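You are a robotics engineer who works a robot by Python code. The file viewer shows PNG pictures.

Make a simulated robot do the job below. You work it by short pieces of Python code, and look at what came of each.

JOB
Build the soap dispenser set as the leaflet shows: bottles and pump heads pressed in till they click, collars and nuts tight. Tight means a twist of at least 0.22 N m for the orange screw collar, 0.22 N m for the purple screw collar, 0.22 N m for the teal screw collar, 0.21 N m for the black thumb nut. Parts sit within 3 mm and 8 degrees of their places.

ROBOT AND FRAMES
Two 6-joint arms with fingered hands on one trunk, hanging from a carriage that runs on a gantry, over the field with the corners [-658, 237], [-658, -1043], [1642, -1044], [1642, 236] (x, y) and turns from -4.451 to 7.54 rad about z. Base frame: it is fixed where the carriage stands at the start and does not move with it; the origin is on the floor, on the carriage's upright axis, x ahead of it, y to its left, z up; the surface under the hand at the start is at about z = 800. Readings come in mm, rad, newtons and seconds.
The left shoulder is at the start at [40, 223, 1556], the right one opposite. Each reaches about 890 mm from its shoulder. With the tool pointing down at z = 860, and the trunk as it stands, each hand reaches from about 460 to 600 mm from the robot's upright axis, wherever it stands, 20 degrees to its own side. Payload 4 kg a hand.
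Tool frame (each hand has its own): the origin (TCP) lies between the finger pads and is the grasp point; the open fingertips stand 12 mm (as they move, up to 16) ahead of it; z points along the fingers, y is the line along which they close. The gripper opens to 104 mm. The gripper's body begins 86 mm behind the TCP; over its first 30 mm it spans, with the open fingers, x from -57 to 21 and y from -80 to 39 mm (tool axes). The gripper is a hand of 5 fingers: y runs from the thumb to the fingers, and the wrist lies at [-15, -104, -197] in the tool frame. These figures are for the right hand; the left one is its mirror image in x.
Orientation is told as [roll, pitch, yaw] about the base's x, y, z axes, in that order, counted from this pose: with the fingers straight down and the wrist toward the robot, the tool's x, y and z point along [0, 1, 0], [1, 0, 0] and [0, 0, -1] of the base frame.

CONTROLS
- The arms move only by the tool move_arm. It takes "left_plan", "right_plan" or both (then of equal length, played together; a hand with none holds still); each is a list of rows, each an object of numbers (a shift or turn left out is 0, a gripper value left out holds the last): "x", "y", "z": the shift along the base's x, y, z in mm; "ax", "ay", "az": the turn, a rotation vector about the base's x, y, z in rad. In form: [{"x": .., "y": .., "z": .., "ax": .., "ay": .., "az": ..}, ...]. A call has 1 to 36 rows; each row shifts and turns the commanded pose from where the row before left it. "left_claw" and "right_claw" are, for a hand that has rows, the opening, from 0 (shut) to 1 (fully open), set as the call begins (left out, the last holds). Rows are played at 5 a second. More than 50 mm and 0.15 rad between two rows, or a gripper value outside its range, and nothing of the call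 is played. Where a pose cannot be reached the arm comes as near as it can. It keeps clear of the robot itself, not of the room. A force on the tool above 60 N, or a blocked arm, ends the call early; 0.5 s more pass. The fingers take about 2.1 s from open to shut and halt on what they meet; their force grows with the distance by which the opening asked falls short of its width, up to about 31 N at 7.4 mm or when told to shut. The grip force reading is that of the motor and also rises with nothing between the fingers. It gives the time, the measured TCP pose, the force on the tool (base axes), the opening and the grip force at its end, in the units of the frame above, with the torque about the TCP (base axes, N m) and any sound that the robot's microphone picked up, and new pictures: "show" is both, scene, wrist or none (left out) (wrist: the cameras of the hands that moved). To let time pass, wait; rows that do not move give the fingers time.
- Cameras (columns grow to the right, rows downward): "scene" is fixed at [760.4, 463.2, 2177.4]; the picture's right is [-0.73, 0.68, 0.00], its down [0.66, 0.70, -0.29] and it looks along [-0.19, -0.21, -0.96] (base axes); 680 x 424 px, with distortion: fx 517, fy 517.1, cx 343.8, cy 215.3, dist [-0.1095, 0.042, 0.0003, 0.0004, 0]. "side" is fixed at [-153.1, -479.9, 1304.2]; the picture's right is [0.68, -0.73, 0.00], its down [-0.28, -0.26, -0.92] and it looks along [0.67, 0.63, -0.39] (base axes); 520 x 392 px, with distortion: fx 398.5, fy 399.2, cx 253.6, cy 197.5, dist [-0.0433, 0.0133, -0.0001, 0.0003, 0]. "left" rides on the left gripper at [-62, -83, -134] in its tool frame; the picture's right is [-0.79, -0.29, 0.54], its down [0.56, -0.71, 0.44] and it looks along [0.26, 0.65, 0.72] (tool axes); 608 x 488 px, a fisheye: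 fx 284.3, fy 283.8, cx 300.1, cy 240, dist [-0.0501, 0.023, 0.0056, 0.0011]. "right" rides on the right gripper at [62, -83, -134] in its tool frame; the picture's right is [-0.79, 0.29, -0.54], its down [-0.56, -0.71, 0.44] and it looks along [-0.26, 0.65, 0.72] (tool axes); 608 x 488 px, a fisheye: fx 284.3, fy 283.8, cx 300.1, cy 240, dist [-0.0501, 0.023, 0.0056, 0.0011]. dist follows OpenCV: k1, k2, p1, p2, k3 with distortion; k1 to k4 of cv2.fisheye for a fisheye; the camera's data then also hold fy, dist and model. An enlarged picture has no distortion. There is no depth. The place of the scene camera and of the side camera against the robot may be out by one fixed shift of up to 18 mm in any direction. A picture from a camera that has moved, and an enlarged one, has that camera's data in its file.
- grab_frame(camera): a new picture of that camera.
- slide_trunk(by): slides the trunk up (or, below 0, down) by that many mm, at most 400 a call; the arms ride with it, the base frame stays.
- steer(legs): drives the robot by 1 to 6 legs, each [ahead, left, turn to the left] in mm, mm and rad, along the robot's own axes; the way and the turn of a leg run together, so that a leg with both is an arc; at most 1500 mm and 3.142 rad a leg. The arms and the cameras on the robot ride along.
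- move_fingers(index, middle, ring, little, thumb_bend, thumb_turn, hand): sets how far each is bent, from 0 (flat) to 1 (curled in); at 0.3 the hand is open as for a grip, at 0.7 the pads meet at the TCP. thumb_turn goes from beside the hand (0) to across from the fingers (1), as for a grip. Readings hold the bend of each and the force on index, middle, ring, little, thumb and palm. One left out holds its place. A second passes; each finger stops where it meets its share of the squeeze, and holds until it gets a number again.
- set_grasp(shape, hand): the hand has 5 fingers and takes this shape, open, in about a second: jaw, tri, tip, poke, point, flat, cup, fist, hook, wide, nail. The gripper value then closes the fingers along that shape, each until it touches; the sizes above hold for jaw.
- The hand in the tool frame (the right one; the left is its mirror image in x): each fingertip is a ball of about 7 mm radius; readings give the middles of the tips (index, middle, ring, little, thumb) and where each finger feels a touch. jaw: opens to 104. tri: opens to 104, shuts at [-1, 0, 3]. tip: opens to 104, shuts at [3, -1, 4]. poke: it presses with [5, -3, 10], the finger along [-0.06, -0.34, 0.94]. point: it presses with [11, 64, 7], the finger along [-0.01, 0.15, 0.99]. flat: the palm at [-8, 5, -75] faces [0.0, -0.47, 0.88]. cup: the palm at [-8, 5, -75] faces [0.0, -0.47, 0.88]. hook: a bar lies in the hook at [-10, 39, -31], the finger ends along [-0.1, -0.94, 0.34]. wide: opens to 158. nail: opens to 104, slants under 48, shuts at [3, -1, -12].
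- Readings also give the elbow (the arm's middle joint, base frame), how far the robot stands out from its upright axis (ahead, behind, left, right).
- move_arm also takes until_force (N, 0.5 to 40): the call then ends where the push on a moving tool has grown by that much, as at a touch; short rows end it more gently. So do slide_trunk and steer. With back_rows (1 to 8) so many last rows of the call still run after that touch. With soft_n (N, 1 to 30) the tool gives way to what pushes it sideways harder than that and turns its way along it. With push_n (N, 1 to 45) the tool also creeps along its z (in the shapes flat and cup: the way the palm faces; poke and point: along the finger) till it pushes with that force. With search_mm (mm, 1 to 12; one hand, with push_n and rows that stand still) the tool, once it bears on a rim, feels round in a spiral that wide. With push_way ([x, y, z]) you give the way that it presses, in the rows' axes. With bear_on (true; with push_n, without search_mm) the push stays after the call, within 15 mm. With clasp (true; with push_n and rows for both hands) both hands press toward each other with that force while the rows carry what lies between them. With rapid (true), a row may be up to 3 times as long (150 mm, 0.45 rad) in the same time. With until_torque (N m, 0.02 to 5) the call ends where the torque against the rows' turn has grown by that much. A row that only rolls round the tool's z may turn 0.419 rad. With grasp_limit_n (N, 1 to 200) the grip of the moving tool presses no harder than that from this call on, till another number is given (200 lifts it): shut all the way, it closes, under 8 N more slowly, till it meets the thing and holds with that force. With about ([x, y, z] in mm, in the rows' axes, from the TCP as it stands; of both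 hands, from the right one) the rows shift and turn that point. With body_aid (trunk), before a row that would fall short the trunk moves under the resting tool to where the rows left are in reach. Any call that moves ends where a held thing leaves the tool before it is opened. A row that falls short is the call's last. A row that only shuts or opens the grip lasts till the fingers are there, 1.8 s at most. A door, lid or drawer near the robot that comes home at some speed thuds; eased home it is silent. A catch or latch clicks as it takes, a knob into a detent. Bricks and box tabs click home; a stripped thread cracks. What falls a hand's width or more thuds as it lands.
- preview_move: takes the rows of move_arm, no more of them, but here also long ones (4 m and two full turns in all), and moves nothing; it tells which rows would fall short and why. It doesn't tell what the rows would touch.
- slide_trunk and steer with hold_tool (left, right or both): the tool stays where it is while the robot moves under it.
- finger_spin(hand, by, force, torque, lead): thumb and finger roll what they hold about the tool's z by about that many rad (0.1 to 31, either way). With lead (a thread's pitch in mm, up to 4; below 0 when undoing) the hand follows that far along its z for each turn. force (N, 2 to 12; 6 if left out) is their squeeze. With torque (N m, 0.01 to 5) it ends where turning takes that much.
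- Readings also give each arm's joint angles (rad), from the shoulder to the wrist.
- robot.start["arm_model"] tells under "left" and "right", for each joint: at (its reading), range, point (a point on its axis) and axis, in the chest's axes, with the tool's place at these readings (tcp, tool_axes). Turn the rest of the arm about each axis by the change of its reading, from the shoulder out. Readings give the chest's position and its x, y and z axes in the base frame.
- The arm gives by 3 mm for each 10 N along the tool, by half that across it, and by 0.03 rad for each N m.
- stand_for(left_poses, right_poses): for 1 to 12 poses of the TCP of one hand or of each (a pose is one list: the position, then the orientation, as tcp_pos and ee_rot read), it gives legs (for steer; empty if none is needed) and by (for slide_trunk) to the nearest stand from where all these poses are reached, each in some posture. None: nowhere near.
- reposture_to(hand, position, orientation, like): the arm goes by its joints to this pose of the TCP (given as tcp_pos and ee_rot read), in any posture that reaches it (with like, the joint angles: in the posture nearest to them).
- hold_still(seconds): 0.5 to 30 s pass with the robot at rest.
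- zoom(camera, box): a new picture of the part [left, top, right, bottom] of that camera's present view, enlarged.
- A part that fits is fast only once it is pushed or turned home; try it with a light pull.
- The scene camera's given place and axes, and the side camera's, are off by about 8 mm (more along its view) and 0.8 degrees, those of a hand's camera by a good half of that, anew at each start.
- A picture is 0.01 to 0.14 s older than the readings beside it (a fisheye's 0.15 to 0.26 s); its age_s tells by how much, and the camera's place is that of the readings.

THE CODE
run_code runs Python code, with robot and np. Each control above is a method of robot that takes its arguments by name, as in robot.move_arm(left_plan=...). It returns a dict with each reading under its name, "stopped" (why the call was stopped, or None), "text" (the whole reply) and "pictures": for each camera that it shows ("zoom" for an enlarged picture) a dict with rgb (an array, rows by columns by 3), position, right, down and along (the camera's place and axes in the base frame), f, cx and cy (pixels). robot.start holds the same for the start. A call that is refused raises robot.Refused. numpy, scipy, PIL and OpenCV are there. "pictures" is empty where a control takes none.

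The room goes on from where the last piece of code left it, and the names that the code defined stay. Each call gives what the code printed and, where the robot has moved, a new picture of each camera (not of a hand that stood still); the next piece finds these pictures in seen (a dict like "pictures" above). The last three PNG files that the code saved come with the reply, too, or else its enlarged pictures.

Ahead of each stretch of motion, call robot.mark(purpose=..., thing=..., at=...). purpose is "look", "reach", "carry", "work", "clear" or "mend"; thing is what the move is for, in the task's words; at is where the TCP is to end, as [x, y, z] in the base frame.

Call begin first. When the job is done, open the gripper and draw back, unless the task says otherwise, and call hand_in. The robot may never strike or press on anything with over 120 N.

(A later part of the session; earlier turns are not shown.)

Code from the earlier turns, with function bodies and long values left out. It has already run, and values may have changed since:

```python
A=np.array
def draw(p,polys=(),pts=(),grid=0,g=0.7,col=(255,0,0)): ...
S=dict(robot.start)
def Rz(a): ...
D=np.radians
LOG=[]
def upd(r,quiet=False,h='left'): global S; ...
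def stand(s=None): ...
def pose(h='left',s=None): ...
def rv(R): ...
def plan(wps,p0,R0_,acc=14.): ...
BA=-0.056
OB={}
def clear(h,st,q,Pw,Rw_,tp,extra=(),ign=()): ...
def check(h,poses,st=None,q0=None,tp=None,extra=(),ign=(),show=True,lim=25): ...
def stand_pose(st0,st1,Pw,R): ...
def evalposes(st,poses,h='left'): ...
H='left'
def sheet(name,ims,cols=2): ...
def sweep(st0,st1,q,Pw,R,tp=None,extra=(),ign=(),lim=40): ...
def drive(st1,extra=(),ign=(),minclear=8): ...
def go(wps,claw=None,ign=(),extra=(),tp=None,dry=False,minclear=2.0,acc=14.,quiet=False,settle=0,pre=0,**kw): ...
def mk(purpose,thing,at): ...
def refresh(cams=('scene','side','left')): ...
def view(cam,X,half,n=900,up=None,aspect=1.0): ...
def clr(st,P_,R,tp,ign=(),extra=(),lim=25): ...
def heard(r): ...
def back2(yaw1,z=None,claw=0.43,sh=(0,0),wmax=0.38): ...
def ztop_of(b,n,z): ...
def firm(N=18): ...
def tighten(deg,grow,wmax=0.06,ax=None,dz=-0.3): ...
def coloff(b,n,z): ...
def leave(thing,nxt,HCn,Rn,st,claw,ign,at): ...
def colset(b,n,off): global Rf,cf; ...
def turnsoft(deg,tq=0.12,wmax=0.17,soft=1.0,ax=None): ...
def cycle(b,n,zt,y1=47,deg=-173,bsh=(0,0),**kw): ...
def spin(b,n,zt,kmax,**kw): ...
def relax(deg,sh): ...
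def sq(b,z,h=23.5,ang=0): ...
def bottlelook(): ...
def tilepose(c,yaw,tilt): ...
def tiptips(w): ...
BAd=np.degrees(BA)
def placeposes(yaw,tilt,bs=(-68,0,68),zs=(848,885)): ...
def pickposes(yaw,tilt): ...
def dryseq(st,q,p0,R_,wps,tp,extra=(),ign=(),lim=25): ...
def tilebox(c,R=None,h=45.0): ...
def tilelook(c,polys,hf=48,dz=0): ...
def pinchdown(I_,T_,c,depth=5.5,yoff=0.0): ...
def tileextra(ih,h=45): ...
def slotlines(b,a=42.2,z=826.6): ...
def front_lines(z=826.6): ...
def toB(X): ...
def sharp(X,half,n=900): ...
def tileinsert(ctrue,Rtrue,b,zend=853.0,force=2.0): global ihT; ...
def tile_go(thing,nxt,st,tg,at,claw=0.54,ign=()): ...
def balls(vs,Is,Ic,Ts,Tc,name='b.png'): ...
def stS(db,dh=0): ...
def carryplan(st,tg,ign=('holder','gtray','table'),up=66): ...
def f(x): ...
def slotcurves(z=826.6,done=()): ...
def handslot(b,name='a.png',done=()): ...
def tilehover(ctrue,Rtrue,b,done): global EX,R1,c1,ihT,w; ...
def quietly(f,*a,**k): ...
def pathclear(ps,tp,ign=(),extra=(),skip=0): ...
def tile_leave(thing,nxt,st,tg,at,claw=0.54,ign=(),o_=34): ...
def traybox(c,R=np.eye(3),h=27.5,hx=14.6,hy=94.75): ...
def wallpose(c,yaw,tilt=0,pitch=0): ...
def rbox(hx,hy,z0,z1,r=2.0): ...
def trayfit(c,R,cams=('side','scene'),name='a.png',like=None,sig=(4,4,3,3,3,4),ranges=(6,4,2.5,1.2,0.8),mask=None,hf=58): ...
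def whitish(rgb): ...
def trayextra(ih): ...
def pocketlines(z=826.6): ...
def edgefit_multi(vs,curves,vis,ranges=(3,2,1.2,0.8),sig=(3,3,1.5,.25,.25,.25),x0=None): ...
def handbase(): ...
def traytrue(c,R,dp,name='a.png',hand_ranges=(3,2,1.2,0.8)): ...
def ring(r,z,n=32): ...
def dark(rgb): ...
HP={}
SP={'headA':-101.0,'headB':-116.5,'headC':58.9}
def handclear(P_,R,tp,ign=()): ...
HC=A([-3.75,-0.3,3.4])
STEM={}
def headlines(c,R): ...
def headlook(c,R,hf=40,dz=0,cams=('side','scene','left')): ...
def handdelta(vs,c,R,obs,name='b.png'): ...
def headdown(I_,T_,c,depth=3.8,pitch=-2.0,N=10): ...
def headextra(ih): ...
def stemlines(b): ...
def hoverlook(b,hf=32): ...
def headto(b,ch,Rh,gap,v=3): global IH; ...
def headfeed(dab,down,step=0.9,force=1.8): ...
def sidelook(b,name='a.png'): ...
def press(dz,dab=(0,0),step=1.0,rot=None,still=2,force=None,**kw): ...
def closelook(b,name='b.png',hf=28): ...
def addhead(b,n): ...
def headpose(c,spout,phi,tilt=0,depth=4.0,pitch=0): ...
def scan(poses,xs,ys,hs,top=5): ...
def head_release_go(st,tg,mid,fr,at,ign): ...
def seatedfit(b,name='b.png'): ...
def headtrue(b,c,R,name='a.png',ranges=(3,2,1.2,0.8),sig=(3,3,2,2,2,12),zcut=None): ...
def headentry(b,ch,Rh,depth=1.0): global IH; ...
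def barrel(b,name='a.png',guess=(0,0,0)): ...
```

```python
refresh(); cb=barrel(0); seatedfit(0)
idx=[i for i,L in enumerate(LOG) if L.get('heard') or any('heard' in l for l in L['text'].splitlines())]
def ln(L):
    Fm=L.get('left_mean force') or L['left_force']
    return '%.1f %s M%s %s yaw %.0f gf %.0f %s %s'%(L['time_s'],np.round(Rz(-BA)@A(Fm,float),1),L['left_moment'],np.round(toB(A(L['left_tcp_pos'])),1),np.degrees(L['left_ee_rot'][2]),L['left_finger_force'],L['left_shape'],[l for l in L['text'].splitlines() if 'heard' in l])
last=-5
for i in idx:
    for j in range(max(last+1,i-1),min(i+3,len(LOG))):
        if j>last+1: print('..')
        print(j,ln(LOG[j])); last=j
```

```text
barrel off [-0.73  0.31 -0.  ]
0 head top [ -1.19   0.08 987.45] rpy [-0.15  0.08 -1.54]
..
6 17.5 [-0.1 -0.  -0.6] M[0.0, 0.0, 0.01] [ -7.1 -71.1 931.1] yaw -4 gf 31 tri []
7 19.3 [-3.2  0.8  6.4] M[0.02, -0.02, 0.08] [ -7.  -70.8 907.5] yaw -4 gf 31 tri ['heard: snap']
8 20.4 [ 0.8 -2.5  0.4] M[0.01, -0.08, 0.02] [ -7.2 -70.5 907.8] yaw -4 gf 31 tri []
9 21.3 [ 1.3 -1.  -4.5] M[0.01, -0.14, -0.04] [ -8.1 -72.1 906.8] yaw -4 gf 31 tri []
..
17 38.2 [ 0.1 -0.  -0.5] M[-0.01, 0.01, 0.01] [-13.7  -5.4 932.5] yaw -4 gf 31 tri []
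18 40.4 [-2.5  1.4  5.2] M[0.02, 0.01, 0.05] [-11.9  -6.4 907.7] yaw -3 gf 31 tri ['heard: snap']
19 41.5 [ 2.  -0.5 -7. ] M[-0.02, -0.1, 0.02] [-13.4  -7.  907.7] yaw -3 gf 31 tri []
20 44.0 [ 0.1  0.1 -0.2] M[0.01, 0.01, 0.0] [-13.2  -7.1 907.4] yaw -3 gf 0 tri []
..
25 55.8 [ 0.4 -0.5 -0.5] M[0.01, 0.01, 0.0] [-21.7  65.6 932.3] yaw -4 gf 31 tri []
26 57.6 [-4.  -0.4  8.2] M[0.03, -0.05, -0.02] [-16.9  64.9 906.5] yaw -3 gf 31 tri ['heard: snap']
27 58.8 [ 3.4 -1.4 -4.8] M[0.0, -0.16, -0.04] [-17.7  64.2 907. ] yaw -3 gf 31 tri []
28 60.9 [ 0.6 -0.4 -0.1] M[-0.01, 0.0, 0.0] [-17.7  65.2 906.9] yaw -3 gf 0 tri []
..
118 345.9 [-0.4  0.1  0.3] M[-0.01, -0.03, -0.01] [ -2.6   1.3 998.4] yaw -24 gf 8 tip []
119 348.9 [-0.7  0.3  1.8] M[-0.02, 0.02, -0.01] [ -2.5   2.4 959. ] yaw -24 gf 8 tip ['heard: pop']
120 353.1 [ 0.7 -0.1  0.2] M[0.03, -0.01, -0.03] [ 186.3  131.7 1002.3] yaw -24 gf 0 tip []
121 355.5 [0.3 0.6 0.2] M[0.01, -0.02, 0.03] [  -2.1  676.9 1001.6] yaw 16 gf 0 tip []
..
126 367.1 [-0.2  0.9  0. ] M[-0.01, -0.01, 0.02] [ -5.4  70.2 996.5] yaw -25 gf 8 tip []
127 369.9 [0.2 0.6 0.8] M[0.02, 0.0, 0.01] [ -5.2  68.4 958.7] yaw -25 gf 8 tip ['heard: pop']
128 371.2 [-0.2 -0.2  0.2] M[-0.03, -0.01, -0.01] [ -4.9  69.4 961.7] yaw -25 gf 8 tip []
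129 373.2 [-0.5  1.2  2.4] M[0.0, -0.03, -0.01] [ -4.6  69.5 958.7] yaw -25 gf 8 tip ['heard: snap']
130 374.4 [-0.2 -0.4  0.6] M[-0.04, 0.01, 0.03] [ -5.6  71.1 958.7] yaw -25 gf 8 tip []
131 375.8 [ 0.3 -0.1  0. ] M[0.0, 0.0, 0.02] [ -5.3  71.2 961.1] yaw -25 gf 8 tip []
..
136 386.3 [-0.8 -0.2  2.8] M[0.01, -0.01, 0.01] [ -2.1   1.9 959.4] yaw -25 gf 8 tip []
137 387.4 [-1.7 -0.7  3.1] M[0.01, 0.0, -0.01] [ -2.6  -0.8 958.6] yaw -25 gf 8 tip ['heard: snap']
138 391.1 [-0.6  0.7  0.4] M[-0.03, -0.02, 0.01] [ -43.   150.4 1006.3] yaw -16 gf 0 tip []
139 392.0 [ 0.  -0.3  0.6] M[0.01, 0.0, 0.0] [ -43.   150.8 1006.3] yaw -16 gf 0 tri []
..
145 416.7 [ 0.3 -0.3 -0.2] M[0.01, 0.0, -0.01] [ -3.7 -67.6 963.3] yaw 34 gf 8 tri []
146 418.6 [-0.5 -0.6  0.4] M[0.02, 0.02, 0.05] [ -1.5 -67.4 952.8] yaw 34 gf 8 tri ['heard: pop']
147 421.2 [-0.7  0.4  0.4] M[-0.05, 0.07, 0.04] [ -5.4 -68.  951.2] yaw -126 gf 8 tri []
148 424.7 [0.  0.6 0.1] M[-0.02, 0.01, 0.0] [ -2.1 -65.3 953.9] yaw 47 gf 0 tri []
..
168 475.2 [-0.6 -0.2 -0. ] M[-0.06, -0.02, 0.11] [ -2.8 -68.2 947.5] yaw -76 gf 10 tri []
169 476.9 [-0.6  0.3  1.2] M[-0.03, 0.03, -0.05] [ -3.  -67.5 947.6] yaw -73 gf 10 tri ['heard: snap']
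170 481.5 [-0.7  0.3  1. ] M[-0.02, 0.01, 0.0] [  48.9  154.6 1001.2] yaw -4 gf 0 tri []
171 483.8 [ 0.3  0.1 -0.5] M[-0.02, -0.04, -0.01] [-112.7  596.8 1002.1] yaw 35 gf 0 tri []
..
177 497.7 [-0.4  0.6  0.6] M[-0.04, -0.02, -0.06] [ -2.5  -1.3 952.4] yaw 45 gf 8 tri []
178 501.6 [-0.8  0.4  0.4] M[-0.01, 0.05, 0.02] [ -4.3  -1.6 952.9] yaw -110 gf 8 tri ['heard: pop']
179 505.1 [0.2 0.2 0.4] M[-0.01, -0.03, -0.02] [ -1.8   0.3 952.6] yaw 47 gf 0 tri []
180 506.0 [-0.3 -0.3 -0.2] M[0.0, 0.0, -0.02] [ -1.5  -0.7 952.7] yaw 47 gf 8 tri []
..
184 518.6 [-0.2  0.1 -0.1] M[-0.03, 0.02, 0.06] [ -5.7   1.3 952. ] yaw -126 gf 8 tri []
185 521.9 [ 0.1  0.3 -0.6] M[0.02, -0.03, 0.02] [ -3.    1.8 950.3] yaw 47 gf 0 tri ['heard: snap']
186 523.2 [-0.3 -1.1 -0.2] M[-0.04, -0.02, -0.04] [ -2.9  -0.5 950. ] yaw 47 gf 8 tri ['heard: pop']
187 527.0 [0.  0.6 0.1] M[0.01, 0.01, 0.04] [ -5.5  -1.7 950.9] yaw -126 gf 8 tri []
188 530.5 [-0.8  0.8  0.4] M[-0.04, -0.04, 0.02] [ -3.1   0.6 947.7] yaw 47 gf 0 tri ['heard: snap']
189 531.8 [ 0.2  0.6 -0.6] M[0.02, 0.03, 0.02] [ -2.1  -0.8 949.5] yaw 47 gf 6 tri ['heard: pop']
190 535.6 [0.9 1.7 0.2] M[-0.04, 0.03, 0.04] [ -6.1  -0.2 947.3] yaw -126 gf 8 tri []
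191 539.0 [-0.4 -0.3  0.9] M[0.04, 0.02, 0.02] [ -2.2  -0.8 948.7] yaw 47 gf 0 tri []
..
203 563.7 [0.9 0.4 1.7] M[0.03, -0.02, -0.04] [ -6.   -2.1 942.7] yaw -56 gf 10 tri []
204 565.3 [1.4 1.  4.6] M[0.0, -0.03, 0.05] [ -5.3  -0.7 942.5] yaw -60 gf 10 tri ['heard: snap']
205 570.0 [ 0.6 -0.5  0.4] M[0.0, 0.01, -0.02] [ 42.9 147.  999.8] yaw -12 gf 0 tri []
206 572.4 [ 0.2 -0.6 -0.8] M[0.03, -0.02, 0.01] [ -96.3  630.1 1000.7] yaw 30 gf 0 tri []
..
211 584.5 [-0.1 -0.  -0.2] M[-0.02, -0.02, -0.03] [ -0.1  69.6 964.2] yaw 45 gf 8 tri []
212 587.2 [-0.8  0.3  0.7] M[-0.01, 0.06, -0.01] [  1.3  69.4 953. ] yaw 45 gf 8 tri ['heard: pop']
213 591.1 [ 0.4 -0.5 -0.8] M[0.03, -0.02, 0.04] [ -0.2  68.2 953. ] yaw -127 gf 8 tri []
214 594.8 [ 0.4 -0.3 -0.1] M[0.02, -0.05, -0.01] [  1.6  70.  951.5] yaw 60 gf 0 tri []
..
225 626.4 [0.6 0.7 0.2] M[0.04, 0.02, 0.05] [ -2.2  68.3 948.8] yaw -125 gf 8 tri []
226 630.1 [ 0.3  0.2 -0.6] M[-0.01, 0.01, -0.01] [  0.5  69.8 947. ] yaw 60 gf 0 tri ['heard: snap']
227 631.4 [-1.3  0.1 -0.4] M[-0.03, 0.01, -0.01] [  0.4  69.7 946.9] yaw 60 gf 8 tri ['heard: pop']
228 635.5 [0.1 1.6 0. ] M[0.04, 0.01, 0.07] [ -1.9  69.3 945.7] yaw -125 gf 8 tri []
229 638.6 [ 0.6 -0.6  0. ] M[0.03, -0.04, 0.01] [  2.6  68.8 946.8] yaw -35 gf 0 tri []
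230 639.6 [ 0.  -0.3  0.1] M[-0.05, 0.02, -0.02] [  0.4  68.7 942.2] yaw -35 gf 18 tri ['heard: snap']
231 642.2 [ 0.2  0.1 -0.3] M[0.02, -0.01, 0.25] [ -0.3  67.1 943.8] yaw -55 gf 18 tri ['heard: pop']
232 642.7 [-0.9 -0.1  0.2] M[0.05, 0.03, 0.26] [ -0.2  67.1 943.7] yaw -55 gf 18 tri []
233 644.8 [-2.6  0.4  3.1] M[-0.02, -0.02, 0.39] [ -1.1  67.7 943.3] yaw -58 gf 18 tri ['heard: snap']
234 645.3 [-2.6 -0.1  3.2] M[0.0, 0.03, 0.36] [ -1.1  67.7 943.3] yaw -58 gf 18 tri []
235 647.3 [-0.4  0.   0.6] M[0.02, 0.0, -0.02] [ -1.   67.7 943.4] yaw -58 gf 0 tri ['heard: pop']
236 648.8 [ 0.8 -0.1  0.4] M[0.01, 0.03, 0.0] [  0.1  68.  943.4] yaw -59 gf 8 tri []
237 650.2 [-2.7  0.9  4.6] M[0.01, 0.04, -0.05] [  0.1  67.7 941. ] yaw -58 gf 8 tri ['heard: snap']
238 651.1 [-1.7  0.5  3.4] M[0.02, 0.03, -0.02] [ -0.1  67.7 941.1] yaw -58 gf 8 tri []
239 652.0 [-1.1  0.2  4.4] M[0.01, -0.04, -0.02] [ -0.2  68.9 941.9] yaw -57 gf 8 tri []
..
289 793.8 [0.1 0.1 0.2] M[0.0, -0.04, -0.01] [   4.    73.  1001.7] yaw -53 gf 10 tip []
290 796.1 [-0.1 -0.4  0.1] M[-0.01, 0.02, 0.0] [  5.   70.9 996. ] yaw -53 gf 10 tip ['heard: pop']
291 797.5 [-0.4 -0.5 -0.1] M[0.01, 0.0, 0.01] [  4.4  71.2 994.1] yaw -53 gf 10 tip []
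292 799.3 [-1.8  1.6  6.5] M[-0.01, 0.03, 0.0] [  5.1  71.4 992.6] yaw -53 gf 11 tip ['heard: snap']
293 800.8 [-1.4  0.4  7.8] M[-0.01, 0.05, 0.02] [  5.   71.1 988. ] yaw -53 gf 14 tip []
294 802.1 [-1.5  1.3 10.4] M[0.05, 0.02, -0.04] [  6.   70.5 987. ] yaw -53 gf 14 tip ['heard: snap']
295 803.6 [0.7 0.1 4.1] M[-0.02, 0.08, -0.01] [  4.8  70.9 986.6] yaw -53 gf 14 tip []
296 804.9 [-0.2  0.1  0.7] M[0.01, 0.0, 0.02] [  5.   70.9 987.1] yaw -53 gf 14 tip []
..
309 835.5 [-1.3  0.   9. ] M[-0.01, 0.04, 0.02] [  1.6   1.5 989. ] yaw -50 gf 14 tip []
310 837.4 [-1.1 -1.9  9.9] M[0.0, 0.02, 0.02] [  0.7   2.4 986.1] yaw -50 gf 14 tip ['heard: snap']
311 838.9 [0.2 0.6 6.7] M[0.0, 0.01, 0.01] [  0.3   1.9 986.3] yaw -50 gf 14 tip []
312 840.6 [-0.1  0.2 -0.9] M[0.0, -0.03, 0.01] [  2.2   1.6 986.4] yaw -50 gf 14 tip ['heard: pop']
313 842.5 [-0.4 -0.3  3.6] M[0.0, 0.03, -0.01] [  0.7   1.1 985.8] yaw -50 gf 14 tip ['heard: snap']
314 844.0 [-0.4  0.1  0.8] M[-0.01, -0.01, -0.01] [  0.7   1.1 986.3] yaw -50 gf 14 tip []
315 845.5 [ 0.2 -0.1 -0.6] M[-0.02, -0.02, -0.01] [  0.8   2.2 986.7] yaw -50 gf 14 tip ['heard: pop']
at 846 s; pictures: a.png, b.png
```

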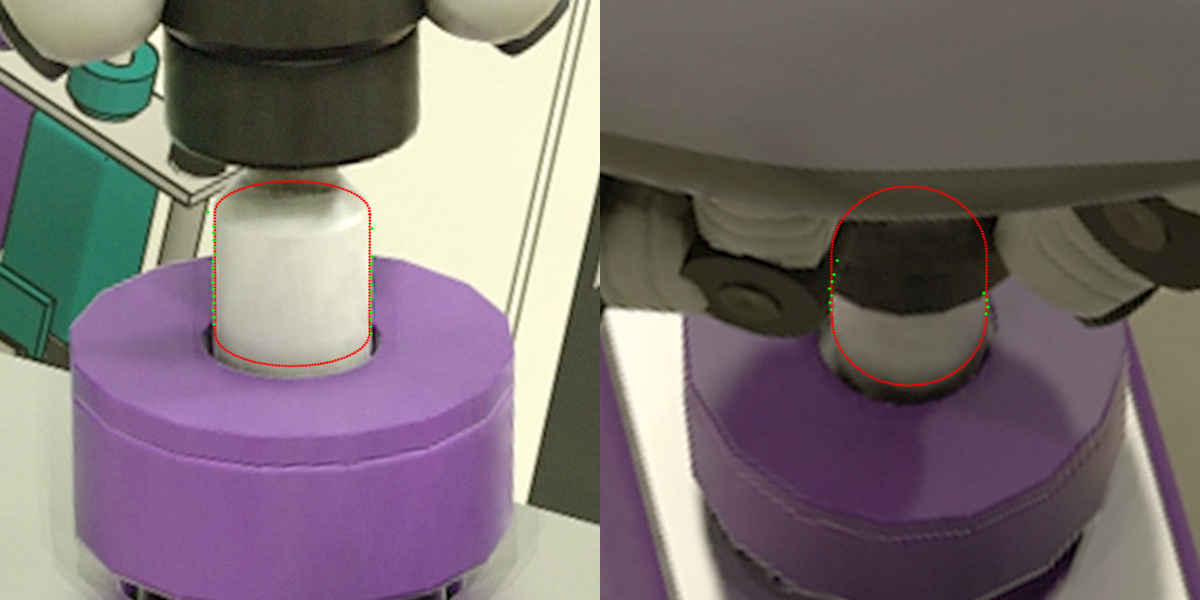

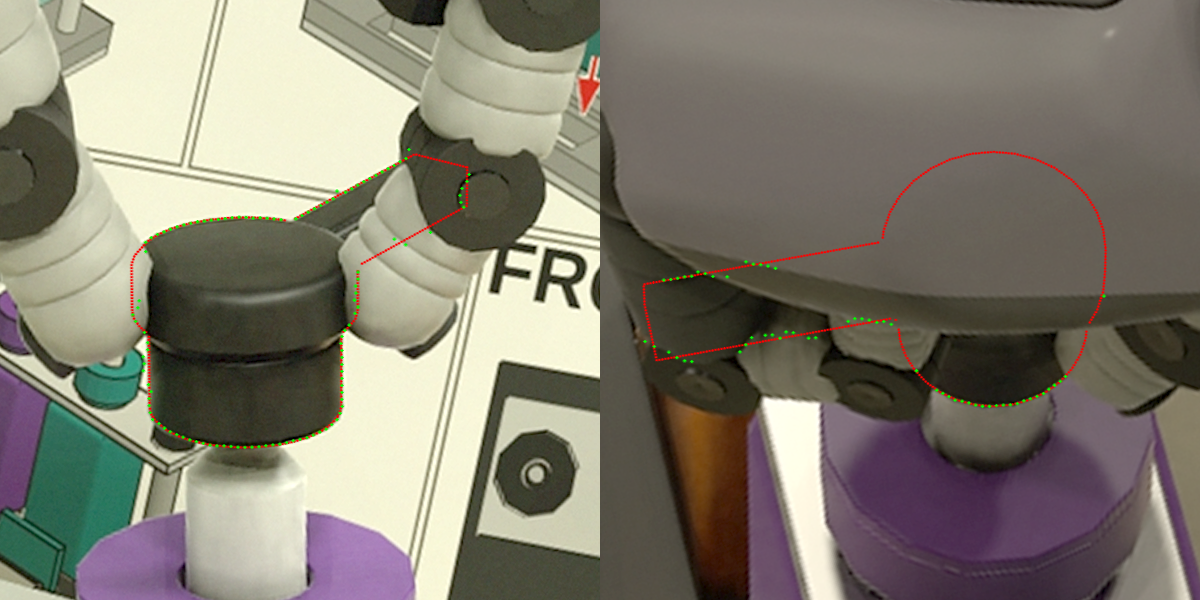

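```python
mk('mend','purple bottle',pose()[0]+[0,0,-1])
r=press(3.0,(0.0,0.1),step=0.5,still=3,left_claw=0,grasp_limit_n=7)
```

```text
t 847.4 F(a,b,z) [ 0.15 -0.13  1.93] M [-0.01, 0.01, -0.02] tcp [523.7, -151.9, 986.0] fingers [6.7, 0.0, 0.0, 0.0, 6.0, 0.0] [[-7.2, 15.6, 4.0], [-1.4, -18.4, 2.8]] None ['heard: snap']
at 847 s; pictures: scene, side
```

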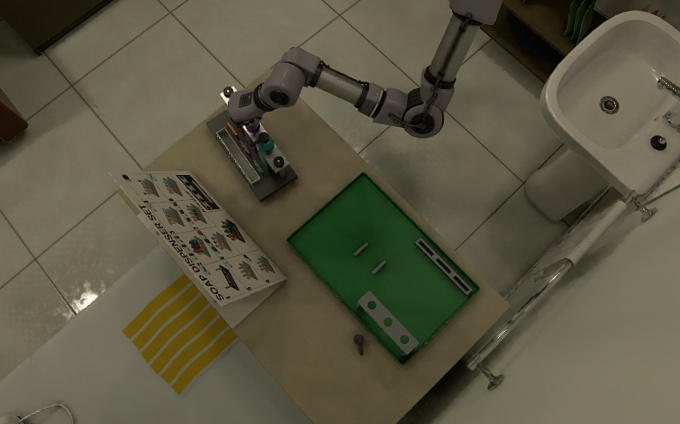

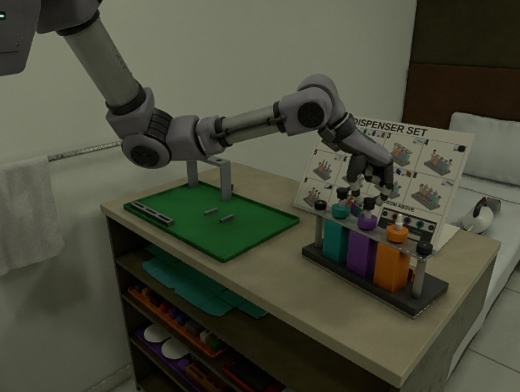

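```python
addhead(0,'hP')
cC=HP['headC'][0]
refresh()
sheet('a.png',[draw(view('scene',cC,110,700),headlines(*HP['headC']),g=0.6),draw(view('side',cC,110,700),headlines(*HP['headC']),g=0.6)],2)
print('HC',HC)
for phi in (-135,-120,-90,-60,-45,30,45,60,90,120,135,150):
    o=[]
    for tilt in (-10,-5,0,5,10):
        P_,R_=headpose(cC,SP['headC'],phi,tilt,4,-2)
        P2,R2=headpose(STEM[-68]+[0,0,8.4],BAd,phi,tilt,4,-2)
        o.append((tilt,handclear(P_,R_,tiptips(34),ign=('headC',)),handclear(P2,R2,tiptips(34),ign=('pumpO','colOn'))))
    print(phi,'pick yaw %.0f place yaw %.0f'%(SP['headC']-phi,BAd-phi),o)
```

```text
HC [-3.75 -0.3   3.4 ]
-135 pick yaw 194 place yaw 128 [(-10, (-2, 'rim2'), (26, 'hP')), (-5, (-2, 'rim2'), (25, 'hP')), (0, (-2, 'rim2'), (24, 'hP')), (5, (-2, 'rim2'), (22, 'hP')), (10, (-2, 'rim2'), (21, 'hP'))]
-120 pick yaw 179 place yaw 113 [(-10, (-2, 'rim2'), (21, 'hP')), (-5, (-2, 'rim2'), (21, 'hP')), (0, (-2, 'rim2'), (20, 'hP')), (5, (-2, 'rim2'), (19, 'hP')), (10, (-2, 'rim2'), (18, 'hP'))]
-90 pick yaw 149 place yaw 83 [(-10, (1, 'rleg1'), (19, 'hP')), (-5, (4, 'rim2'), (18, 'hP')), (0, (4, 'rim2'), (18, 'hP')), (5, (4, 'rim2'), (18, 'hP')), (10, (4, 'rim2'), (18, 'hP'))]
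-60 pick yaw 119 place yaw 53 [(-10, (-7, 'rack'), (24, 'hP')), (-5, (-2, 'rack'), (25, 'hP')), (0, (-4, 'rack'), (26, 'hP')), (5, (0, 'rack'), (26, 'hP')), (10, (6, 'rack'), (27, 'hP'))]
-45 pick yaw 104 place yaw 38 [(-10, (-15, 'rack'), (26, 'hP')), (-5, (-9, 'rack'), (29, 'hP')), (0, (-6, 'rack'), (31, 'hP')), (5, (-2, 'rack'), (32, 'orangeN')), (10, (5, 'rack'), (33, 'orangeN'))]
30 pick yaw 29 place yaw -37 [(-10, (-28, 'rack'), (26, 'hP')), (-5, (-25, 'rack'), (30, 'hP')), (0, (-23, 'rack'), (32, 'orangeN')), (5, (-21, 'rack'), (32, 'orangeN')), (10, (-18, 'rack'), (32, 'hP'))]
45 pick yaw 14 place yaw -52 [(-10, (-28, 'rack'), (22, 'hP')), (-5, (-25, 'rack'), (24, 'hP')), (0, (-23, 'rack'), (26, 'hP')), (5, (-21, 'rack'), (27, 'hP')), (10, (-21, 'rack'), (28, 'hP'))]
60 pick yaw -1 place yaw -67 [(-10, (-27, 'rack'), (19, 'hP')), (-5, (-25, 'rack'), (20, 'hP')), (0, (-23, 'rack'), (21, 'hP')), (5, (-21, 'rack'), (23, 'hP')), (10, (-21, 'rack'), (23, 'hP'))]
90 pick yaw -31 place yaw -97 [(-10, (-3, 'rack'), (19, 'hP')), (-5, (-7, 'rack'), (19, 'hP')), (0, (-12, 'rack'), (20, 'hP')), (5, (-16, 'rack'), (20, 'hP')), (10, (-19, 'rack'), (20, 'hP'))]
120 pick yaw -61 place yaw -127 [(-10, (13, 'rim2'), (28, 'hP')), (-5, (13, 'rim2'), (27, 'hP')), (0, (13, 'rack'), (25, 'hP')), (5, (4, 'rack'), (24, 'hP')), (10, (-5, 'rack'), (23, 'hP'))]
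135 pick yaw -76 place yaw -142 [(-10, (19, 'rim2'), (32, 'orangeN')), (-5, (17, 'rack'), (32, 'orangeN')), (0, (12, 'rack'), (32, 'orangeN')), (5, (6, 'rack'), (31, 'hP')), (10, (4, 'rack'), (29, 'hP'))]
150 pick yaw -91 place yaw -157 [(-10, (18, 'rim2'), (32, 'orangeN')), (-5, (17, 'rack'), (33, 'orangeN')), (0, (12, 'rack'), (33, 'orangeN')), (5, (6, 'rack'), (33, 'orangeN')), (10, (-1, 'rack'), (34, 'orangeN'))]
at 847 s; pictures: a.png
```

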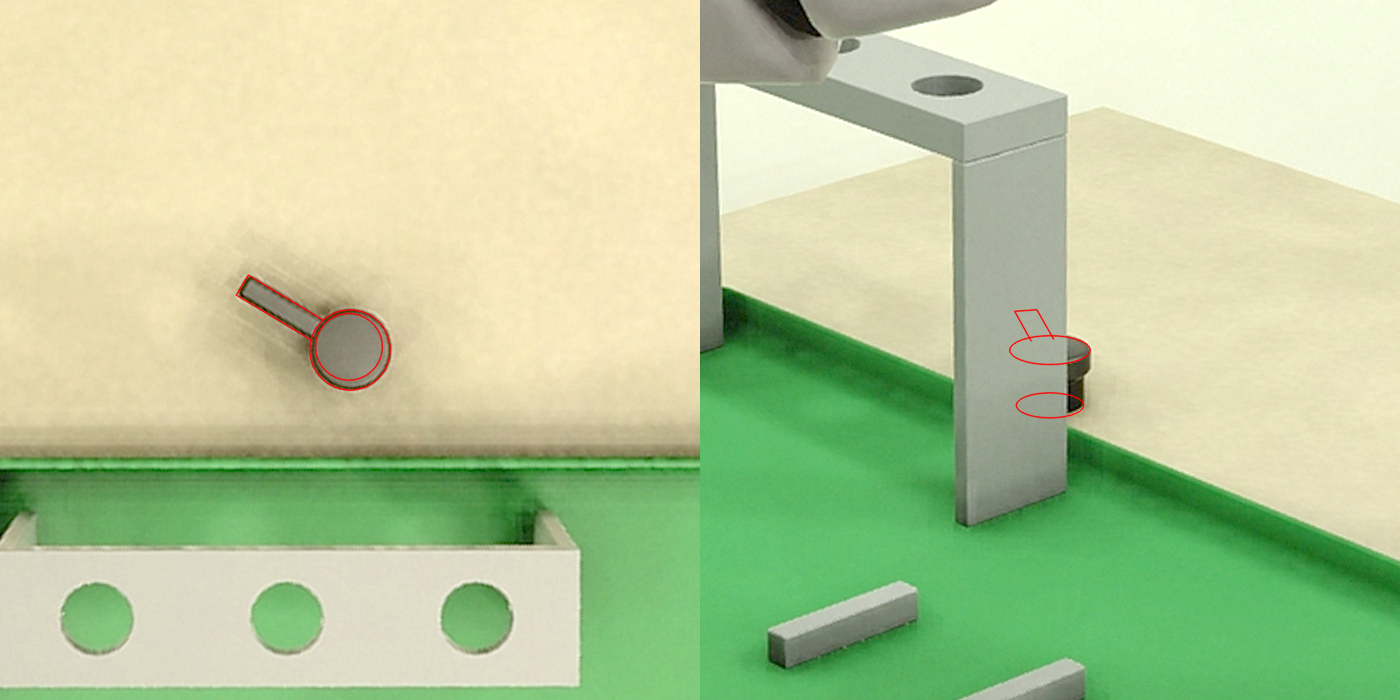

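```python
for phi in (108,112,116,120):
    print(phi,[(tilt,pt,handclear(*headpose(cC,SP['headC'],phi,tilt,4,pt),tiptips(34),ign=('headC',))) for tilt in (-12,-8,-4) for pt in (-2,)])
phi,tl=116,-8
PK=headpose(cC,SP['headC'],phi,tl,4,-2); PL=headpose(STEM[-68]+[0,0,8.4],BAd,phi,tl,4,-2)
up=lambda P_,d:(P_[0]+[0,0,d],P_[1])
pk=[up(PK,130),up(PK,20),PK]; pl=[up(PL,45),PL]
print('pick',scan(pk,range(-100,161,50),range(50,451,50),range(-60,1,10),8))
print('place',scan(pl,range(-100,161,50),range(-50,351,50),range(-90,-29,10),8))
print('both',scan(pk+pl,range(0,161,50),range(0,301,50),range(-70,1,10),8))
print('stH',evalposes(stand(),pl))
```

```text
108 [(-12, -2, (8, 'rim2')), (-8, -2, (9, 'rim2')), (-4, -2, (8, 'rack'))]
112 [(-12, -2, (10, 'rim2')), (-8, -2, (10, 'rim2')), (-4, -2, (10, 'rim2'))]
116 [(-12, -2, (11, 'rim2')), (-8, -2, (12, 'rim2')), (-4, -2, (12, 'rim2'))]
120 [(-12, -2, (13, 'rim2')), (-8, -2, (13, 'rim2')), (-4, -2, (13, 'rim2'))]
pick [(0.6, 150, 350, -20), (0.6, 150, 300, -20), (0.6, 100, 450, -30), (0.6, 100, 400, -30), (0.59, 150, 250, -20), (0.58, 100, 450, -40), (0.57, 100, 350, -20), (0.57, 100, 350, -30)]
place [(0.59, 150, 300, -90), (0.55, 100, 300, -90), (0.54, 50, 200, -80), (0.53, 150, 350, -90), (0.53, 100, 350, -90), (0.53, 100, 200, -80), (0.5, 0, 200, -80), (0.48, 50, 300, -90)]
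both [(-0.3, 150, 300, 0), (-0.3, 150, 300, -10), (-0.3, 150, 300, -20), (-0.3, 150, 300, -30), (-0.3, 150, 300, -40), (-0.3, 150, 300, -50), (-0.3, 150, 300, -60), (-0.3, 150, 300, -70)]
stH [0.19 0.27]
at 847 s; pictures: none, as the robot has not moved
```

```python
def rightclear(st):
    pp=stand_pose(stand(),st,*pose('right'))
    d=clear('right',st,A(S['right_joint angles']),pp[0],pp[1],S['right_fingertips'],(),())
    k=min(d,key=lambda n:d[n][0]); return k,round(float(d[k][0])),np.round(pp[0])
for x,y,h in [(100,150,-10),(100,200,-20),(100,250,-20),(50,300,-30),(50,250,-30),(100,300,-30),(0,350,-40),(50,350,-40)]:
    st=(x,y,D(h),1400); print('pick',x,y,h,evalposes(st,pk),clr(st,*PK,tiptips(34),ign=('headC',),lim=60),rightclear(st))
for x,y,h in [(-120,15,-54),(-60,80,-60),(-50,100,-65),(0,150,-70),(0,200,-80),(50,200,-70),(50,200,-80),(0,100,-60)]:
    st=(x,y,D(h),1400); print('place',x,y,h,evalposes(st,pl),clr(st,*PL,tiptips(34),ign=('pumpO','colOn'),lim=40),rightclear(st))
```

```text
pick 100 150 -10 [0.56 0.3  0.2 ] (0.2, {'table': (5, 'hand27'), 'gtray': (15, 'hand27'), 'rim2': (12, 'hand27'), 'rack': (19, 'hand0'), 'rleg2': (30, 'hand2')}) ('table', 92, array([ 303., -193.,  899.]))
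pick 100 200 -20 [0.56 0.48 0.43] (0.43, {'table': (5, 'hand27'), 'gtray': (15, 'hand27'), 'rim2': (12, 'hand27'), 'rack': (19, 'hand0'), 'rleg2': (30, 'hand2')}) ('table', 103, array([ 241., -173.,  899.]))
pick 100 250 -20 [0.6  0.54 0.49] (0.49, {'table': (5, 'hand27'), 'gtray': (15, 'hand27'), 'rim2': (12, 'hand27'), 'rack': (19, 'hand0'), 'rleg2': (30, 'hand2')}) ('table', 103, array([ 241., -123.,  899.]))
pick 50 300 -30 [0.58 0.47 0.42] (0.42, {'table': (5, 'hand27'), 'gtray': (15, 'hand27'), 'rim2': (12, 'hand27'), 'rack': (19, 'hand0'), 'rleg2': (30, 'hand2')}) ('table', 192, array([124., -92., 899.]))
pick 50 250 -30 [0.48 0.42 0.37] (0.37, {'table': (5, 'hand27'), 'gtray': (15, 'hand27'), 'rim2': (12, 'hand27'), 'rack': (19, 'hand0'), 'rleg2': (30, 'hand2')}) ('table', 192, array([ 124., -142.,  899.]))
pick 100 300 -30 [0.53 0.54 0.52] (0.52, {'table': (5, 'hand27'), 'gtray': (15, 'hand27'), 'rim2': (12, 'hand27'), 'wall': (39, 'upper'), 'rack': (19, 'hand0'), 'rleg2': (30, 'hand2')}) ('table', 151, array([174., -92., 899.]))
pick 0 350 -40 [0.47 0.38 0.33] (0.33, {'table': (5, 'hand27'), 'gtray': (15, 'hand27'), 'rim2': (12, 'hand27'), 'wall': (58, 'upper'), 'rack': (19, 'hand0'), 'rleg2': (30, 'hand2')}) ('sink', 185, array([  5., -49., 899.]))
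pick 50 350 -40 [0.43 0.45 0.43] (0.43, {'table': (5, 'hand27'), 'gtray': (15, 'hand27'), 'rim2': (12, 'hand27'), 'wall': (14, 'upper'), 'rack': (19, 'hand0'), 'rleg2': (30, 'hand2')}) ('sink', 185, array([ 55., -49., 899.]))
place -120 15 -54 [0.19 0.27] (0.27, {'orangeN': (32, 'hand27'), 'pumpP': (34, 'hand27'), 'colPn': (38, 'hand27'), 'hP': (25, 'hand28'), 'hPs': (33, 'hand28')}) ('sink', 330, array([-212., -373.,  899.]))
place -60 80 -60 [0.24 0.32] (0.32, {'orangeN': (32, 'hand27'), 'pumpP': (34, 'hand27'), 'colPn': (38, 'hand27'), 'hP': (25, 'hand28'), 'hPs': (33, 'hand28')}) ('sink', 260, array([-192., -296.,  899.]))
place -50 100 -65 [0.32 0.38] (0.38, {'orangeN': (32, 'hand27'), 'pumpP': (34, 'hand27'), 'colPn': (38, 'hand27'), 'hP': (25, 'hand28'), 'hPs': (33, 'hand28')}) ('sink', 231, array([-214., -264.,  899.]))
place 0 150 -70 [0.38 0.44] (0.44, {'orangeN': (32, 'hand27'), 'pumpP': (34, 'hand27'), 'colPn': (38, 'hand27'), 'hP': (25, 'hand28'), 'hPs': (33, 'hand28')}) ('sink', 196, array([-196., -198.,  899.]))
place 0 200 -80 [0.5  0.52] (0.52, {'orangeN': (32, 'hand27'), 'pumpP': (34, 'hand27'), 'colPn': (38, 'hand27'), 'hP': (25, 'hand28'), 'hPs': (33, 'hand28')}) ('sink', 181, array([-253., -109.,  899.]))
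place 50 200 -70 [0.33 0.41] (0.41, {'orangeN': (32, 'hand27'), 'pumpP': (34, 'hand27'), 'colPn': (38, 'hand27'), 'hP': (25, 'hand28'), 'hPs': (33, 'hand28')}) ('sink', 184, array([-146., -148.,  899.]))
place 50 200 -80 [0.54 0.59] (0.59, {'orangeN': (32, 'hand27'), 'pumpP': (34, 'hand27'), 'colPn': (38, 'hand27'), 'hP': (25, 'hand28'), 'hPs': (33, 'hand28')}) ('sink', 181, array([-203., -109.,  899.]))
place 0 100 -60 [0.23 0.3 ] (0.3, {'orangeN': (32, 'hand27'), 'pumpP': (34, 'hand27'), 'colPn': (38, 'hand27'), 'hP': (25, 'hand28'), 'hPs': (33, 'hand28')}) ('sink', 247, array([-132., -276.,  899.]))
at 847 s; pictures: none, as the robot has not moved
```

```python
stC=(100,230,D(-20),1400); stO=(0,160,D(-72),1400)
mk('clear','purple pump head',pose()[0]+[0,0,40])
r=press(0,(0,0),still=1,left_claw=0,grasp_limit_n=3)
if not heard(r):
    r=upd(robot.move_arm(left_plan=[{}]*3,left_claw=0.32)); print(heard(r))
refresh(); cb=barrel(0); seatedfit(0)
```

```text
t 848.3 F(a,b,z) [-0.2  -0.55  2.37] M [-0.04, -0.01, -0.02] tcp [523.6, -151.9, 986.0] fingers [3.9, 0.0, 0.1, 0.0, 3.1, 0.0] [[-6.8, 16.8, 4.2], [-0.5, -18.4, 2.7]] None []
t 849.9 stop: None | tcp [521.4, -150.6, 984.3] rot [  0.9  -2.3 -49.9] F [0.8, -0.1, 0.1] M [-0.05, -0.01, 0.0] w 33.3 gf 0.1 [0.0, 0.0, 0.0, 0.0, 0.0, 0.0]
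   >> left joints allow a turn about the tool's z of: [1.92, -2.094]
[]
   barrel off [-0.15 -0.18 -0.  ]
0 head top [ -0.27  -0.31 987.38] rpy [ 0.02  0.43 -0.81]
at 850 s; pictures: scene, left, side, a.png, b.png
```

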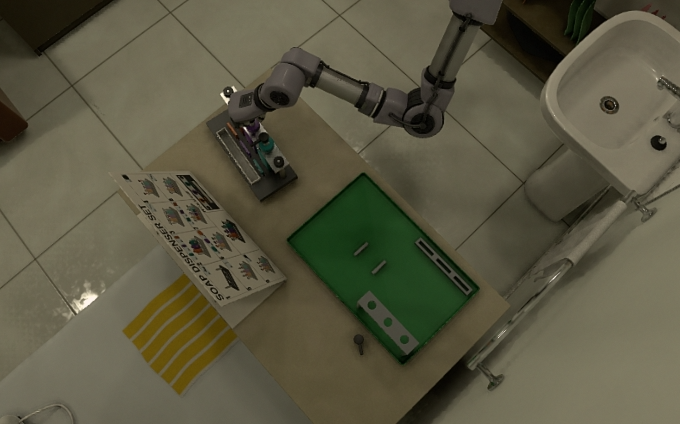

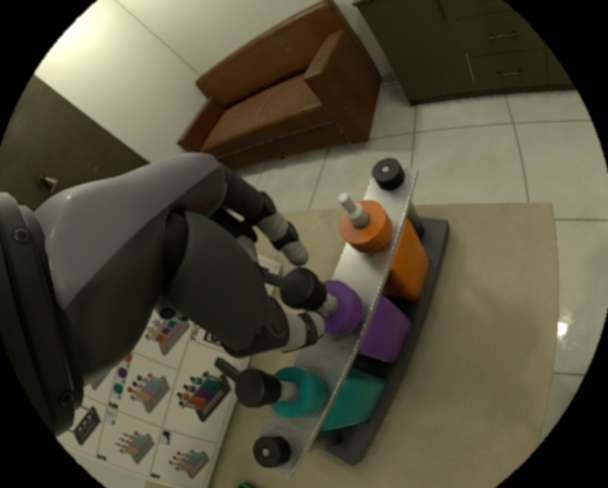

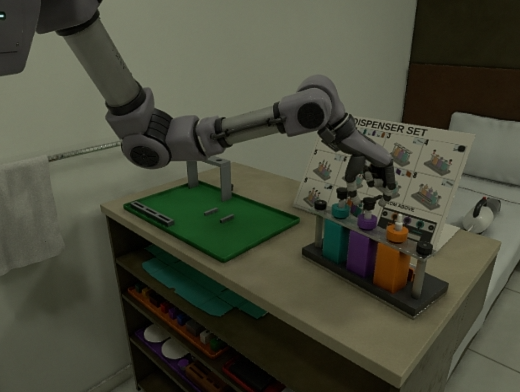

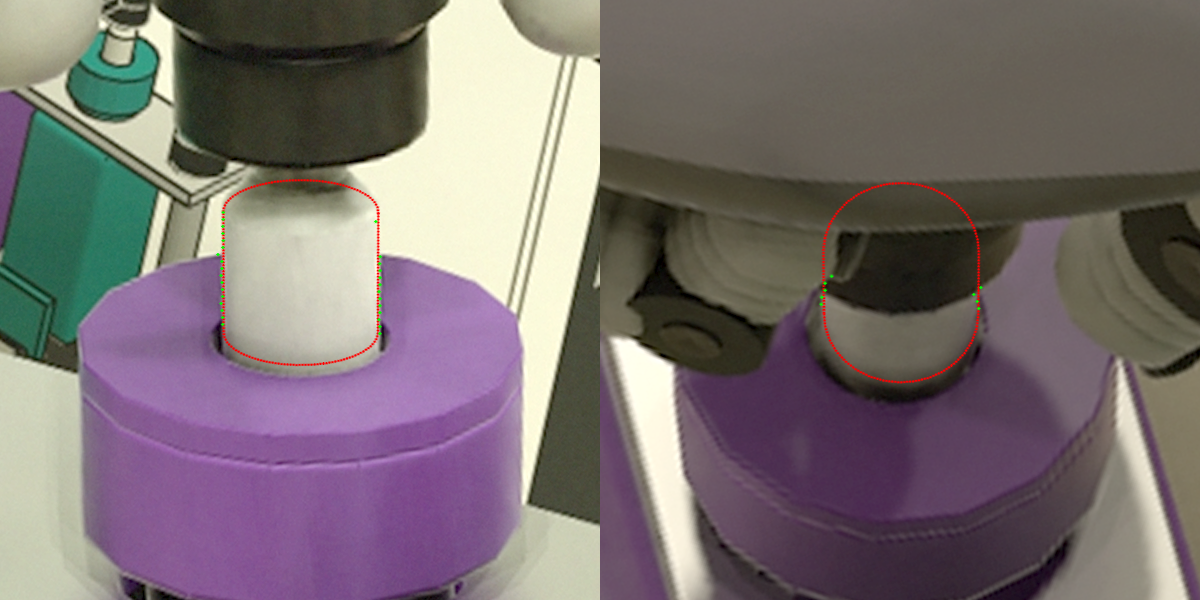

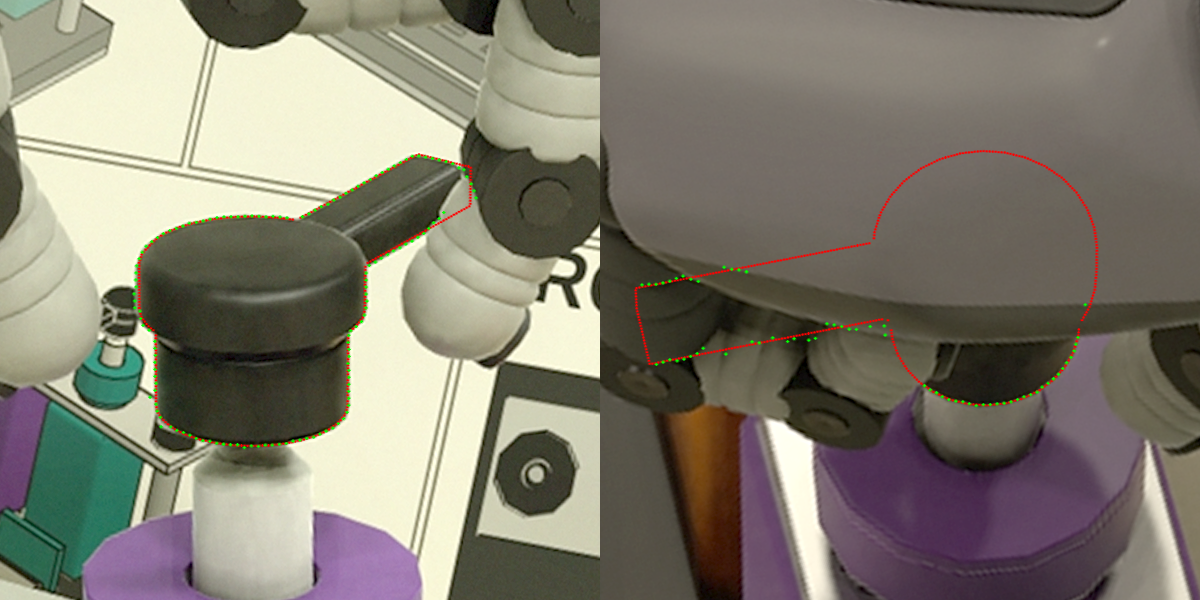

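```python
tg=(A([PK[0][0],PK[0][1],1030.]),PK[1])
p0,R_=pose(); pe,Re=stand_pose(stC,stand(),*tg); print(pe,np.degrees(rv(Re@R_.T)))
wps=[(p0+[0,0,30],R_,9,10),(pe,Re,30)]
ps=plan(wps,p0,R_); print(len(ps),pathclear(ps,tiptips(34),skip=4)[:2]); q,_=check(H,ps,tp=tiptips(34)); sweep(stand(),stC,q,pe,Re,tp=tiptips(34),lim=60)
ps2=plan([(PK[0]+[0,0,19],PK[1],40)],*tg); check(H,ps2,st=stC,q0=q,tp=tiptips(34),lim=40)
```

```text
[ 479.69 -149.84 1031.1 ] [ -2.7    8.71 -41.32]
13 ((18.9, 'hP', 'hand27', 4), 0)
left 13 rows; unreachable [] margins [1.21 0.93 0.6  1.62 0.69 2.6 ] min|q6| 1.21 max dq 0.11 near: {'pumpP': (9.8, 'hand11', 0), 'hP': (-0.9, 'hand11', 0), 'hPs': (8.1, 'hand11', 0)}
sweep [ 47.82 310.65   0.6 ] near: {'pumpP': (46.6, 'l:hand11', 0.08), 'hT': (32.1, 'l:hand27', 0.08), 'hP': (35.5, 'l:hand11', 0.08), 'pumpT': (42.1, 'l:hand27', 0.08), 'hTs': (36.4, 'l:hand11', 0.17), 'hPs': (48.7, 'l:hand11', 0.08), 'wall': (14.6, 'l:upper', 1.0)}
left 8 rows; unreachable [] margins [1.28 0.89 0.72 1.63 0.7  2.11] min|q6| 1.14 max dq 0.11 near: {'wall': (18.8, 'upper', 0), 'rack': (25.7, 'hand10', 7), 'rim2': (17.0, 'hand27', 7), 'headC': (8.5, 'hand27', 7), 'table': (23.6, 'hand27', 7), 'gtray': (27.0, 'hand27', 7)}
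at 850 s; pictures: none, as the robot has not moved
```

```python
print(OB['wall'])
for x,y,h in [(100,190,-20),(100,200,-17),(120,180,-17),(80,200,-20),(130,170,-15),(100,180,-15)]:
    st=(x,y,D(h),1400); pe,Re=stand_pose(st,stand(),*tg)
    ps=plan([(p0+[0,0,30],R_,9,10),(pe,Re,30)],p0,R_); w,bad,q=pathclear(ps,tiptips(34),skip=4)
    print(x,y,h,evalposes(st,[tg]+pk),w,bad,rightclear(st)); sweep(stand(),st,q,pe,Re,tp=tiptips(34),lim=70)
```

```text
(array([ 300.,  760., 1250.]), array([1500.,   50., 1250.]), array([[1., 0., 0.],
       [0., 1., 0.],
       [0., 0., 1.]]))
100 190 -20 [0.41 0.55 0.46 0.41] (18.5, 'hP', 'hand11', 4) 0 ('table', 103, array([ 241., -183.,  899.]))
sweep [ 72.29 278.25   0.6 ] near: {'pumpP': (47.8, 'l:hand11', 0.0), 'pumpT': (41.1, 'l:hand27', 0.04), 'hT': (31.3, 'l:hand27', 0.04), 'hTs': (35.9, 'l:hand11', 0.12), 'hP': (37.1, 'l:hand11', 0.0), 'hPs': (50.8, 'l:hand11', 0.04), 'wall': (20.0, 'l:upper', 1.0)}
100 200 -17 [0.52 0.6  0.47 0.41] (17.7, 'hP', 'hand27', 4) 0 ('table', 96, array([ 260., -165.,  899.]))
sweep [ 73.85 285.3    0.65] near: {'pumpO': (58.9, 'l:hand11', 0.0), 'pumpP': (43.9, 'l:hand11', 0.08), 'pumpT': (40.2, 'l:hand27', 0.08), 'hT': (31.1, 'l:hand27', 0.08), 'hTs': (35.2, 'l:hand11', 0.17), 'hP': (34.1, 'l:hand11', 0.08), 'hPs': (42.5, 'l:hand11', 0.08), 'wall': (46.8, 'l:upper', 1.0)}
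120 180 -17 [0.44 0.57 0.49 0.45] (18.4, 'hP', 'hand11', 4) 0 ('table', 92, array([ 280., -185.,  899.]))
sweep [102.25 280.59   0.65] near: {'pumpP': (50.2, 'l:hand11', 0.04), 'pumpT': (42.7, 'l:hand27', 0.08), 'hT': (32.0, 'l:hand27', 0.08), 'hTs': (37.7, 'l:hand11', 0.17), 'hP': (38.7, 'l:hand11', 0.04), 'hPs': (55.5, 'l:hand11', 0.04), 'wall': (29.8, 'l:upper', 1.0)}
80 200 -20 [0.48 0.56 0.42 0.35] (18.8, 'hP', 'hand27', 4) 0 ('table', 114, array([ 221., -173.,  899.]))
sweep [ 49.98 274.12   0.6 ] near: {'pumpO': (66.0, 'l:hand11', 0.0), 'pumpP': (43.6, 'l:hand11', 0.04), 'pumpT': (40.1, 'l:hand27', 0.04), 'hT': (31.1, 'l:hand27', 0.04), 'hTs': (34.8, 'l:hand27', 0.08), 'hP': (34.1, 'l:hand11', 0.04), 'hPs': (39.1, 'l:hand11', 0.04), 'wall': (39.3, 'l:upper', 1.0)}
130 170 -15 [0.46 0.59 0.5  0.45] (18.8, 'hP', 'hand11', 4) 0 ('table', 92, array([ 303., -190.,  899.]))
sweep [121.52 276.69   0.68] near: {'pumpP': (51.5, 'l:hand11', 0.08), 'pumpT': (42.3, 'l:hand27', 0.08), 'hT': (32.1, 'l:hand27', 0.08), 'hTs': (37.2, 'l:hand11', 0.17), 'hP': (39.7, 'l:hand11', 0.08), 'hPs': (55.3, 'l:hand11', 0.08), 'wall': (41.2, 'l:upper', 1.0)}
100 180 -15 [0.54 0.59 0.42 0.36] (17.7, 'hP', 'hand27', 4) 0 ('table', 93, array([ 273., -180.,  899.]))
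sweep [ 90.54 267.73   0.68] near: {'pumpO': (54.3, 'l:hand11', 0.0), 'pumpP': (43.2, 'l:hand11', 0.08), 'pumpT': (40.2, 'l:hand27', 0.08), 'hT': (31.1, 'l:hand27', 0.08), 'hTs': (33.6, 'l:hand27', 0.12), 'hP': (33.1, 'l:hand27', 0.0), 'hPs': (38.9, 'l:hand11', 0.08), 'wall': (69.1, 'l:upper', 1.0)}
at 850 s; pictures: none, as the robot has not moved
```

```python
stC=(100,180,D(-15),1400)
pe,Re=stand_pose(stC,stand(),*tg)
r=go([(p0+[0,0,30],R_,9,10),(pe,Re,30)],tp=tiptips(34),ign=('hP',)); print(heard(r)); assert not r['stopped'] and not heard(r)
mk('reach','pump head',PK[0]); r=drive(stC); print(heard(r)); assert not r['stopped']
r=go([(PK[0]+[0,0,110],PK[1],40,40),(PK[0]+[0,0,19],PK[1],25)],tp=tiptips(34),acc=10,settle=2,until_force=None) if False else go([(PK[0]+[0,0,110],PK[1],40,40),(PK[0]+[0,0,19],PK[1],25)],tp=tiptips(34),acc=10,settle=2)
print(heard(r))
vs=headlook(*HP['headC'],dz=3)
```

```text
left 14 rows; unreachable [] margins [1.22 0.93 0.61 1.62 0.58 2.46] min|q6| 1.21 max dq 0.11 near: {'pumpP': (9.8, 'hand11', 0), 'hPs': (8.1, 'hand11', 0)}
t 853.0 stop: None | tcp [494.7, -164.6, 1031.1] rot [ -8.1  -2.2 -96.1] F [-0.4, 0.5, -0.6] M [0.0, -0.01, -0.01] w 33.3 gf 0.0 [0.1, 0.1, 0.1, 0.0, 0.0, 0.0]
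   >> left joints allow a turn about the tool's z of: [0.873, -2.269]
   off target [ 0.03 -1.71  0.  ] [-0.24  0.16 -0.12]
[]
sweep [ 90.4  267.76   0.68] near: {'hP': (33.6, 'l:hand27', 0.0), 'hT': (31.5, 'l:hand27', 0.08), 'hTs': (33.8, 'l:hand27', 0.12), 'hPs': (38.2, 'l:hand11', 0.08)}
t 855.5 stop: None | tcp [692.7, 436.6, 1030.9] rot [ -8.1  -2.1 -56.7] F [-0.7, 0.2, -0.3] M [0.01, -0.04, 0.0] w 33.5 gf 0.1 [0.1, 0.1, 0.0, 0.0, 0.0, 0.0]
   stand [ 100.9  182.5  -14.8 1400.7]
[]
left 9 rows; unreachable [] margins [1.41 0.86 0.85 1.63 0.58 1.96] min|q6| 1.21 max dq 0.10 near: {'rim2': (17.0, 'hand27', 8), 'headC': (8.5, 'hand27', 8), 'table': (23.6, 'hand27', 8)}
t 857.8 stop: None | tcp [690.3, 431.3, 836.4] rot [ -8.2  -2.2 -56.7] F [0.0, 0.1, -0.2] M [-0.01, 0.06, -0.01] w 33.5 gf 0.1 [0.0, 0.0, 0.0, 0.0, 0.1, 0.0]
   >> left joints allow a turn about the tool's z of: [0.524, -2.967]
   off target [ 0.18 -0.73 -0.15] [-0.27  0.05  0.15]
[]
at 858 s; pictures: scene, right, left, side, a.png
```

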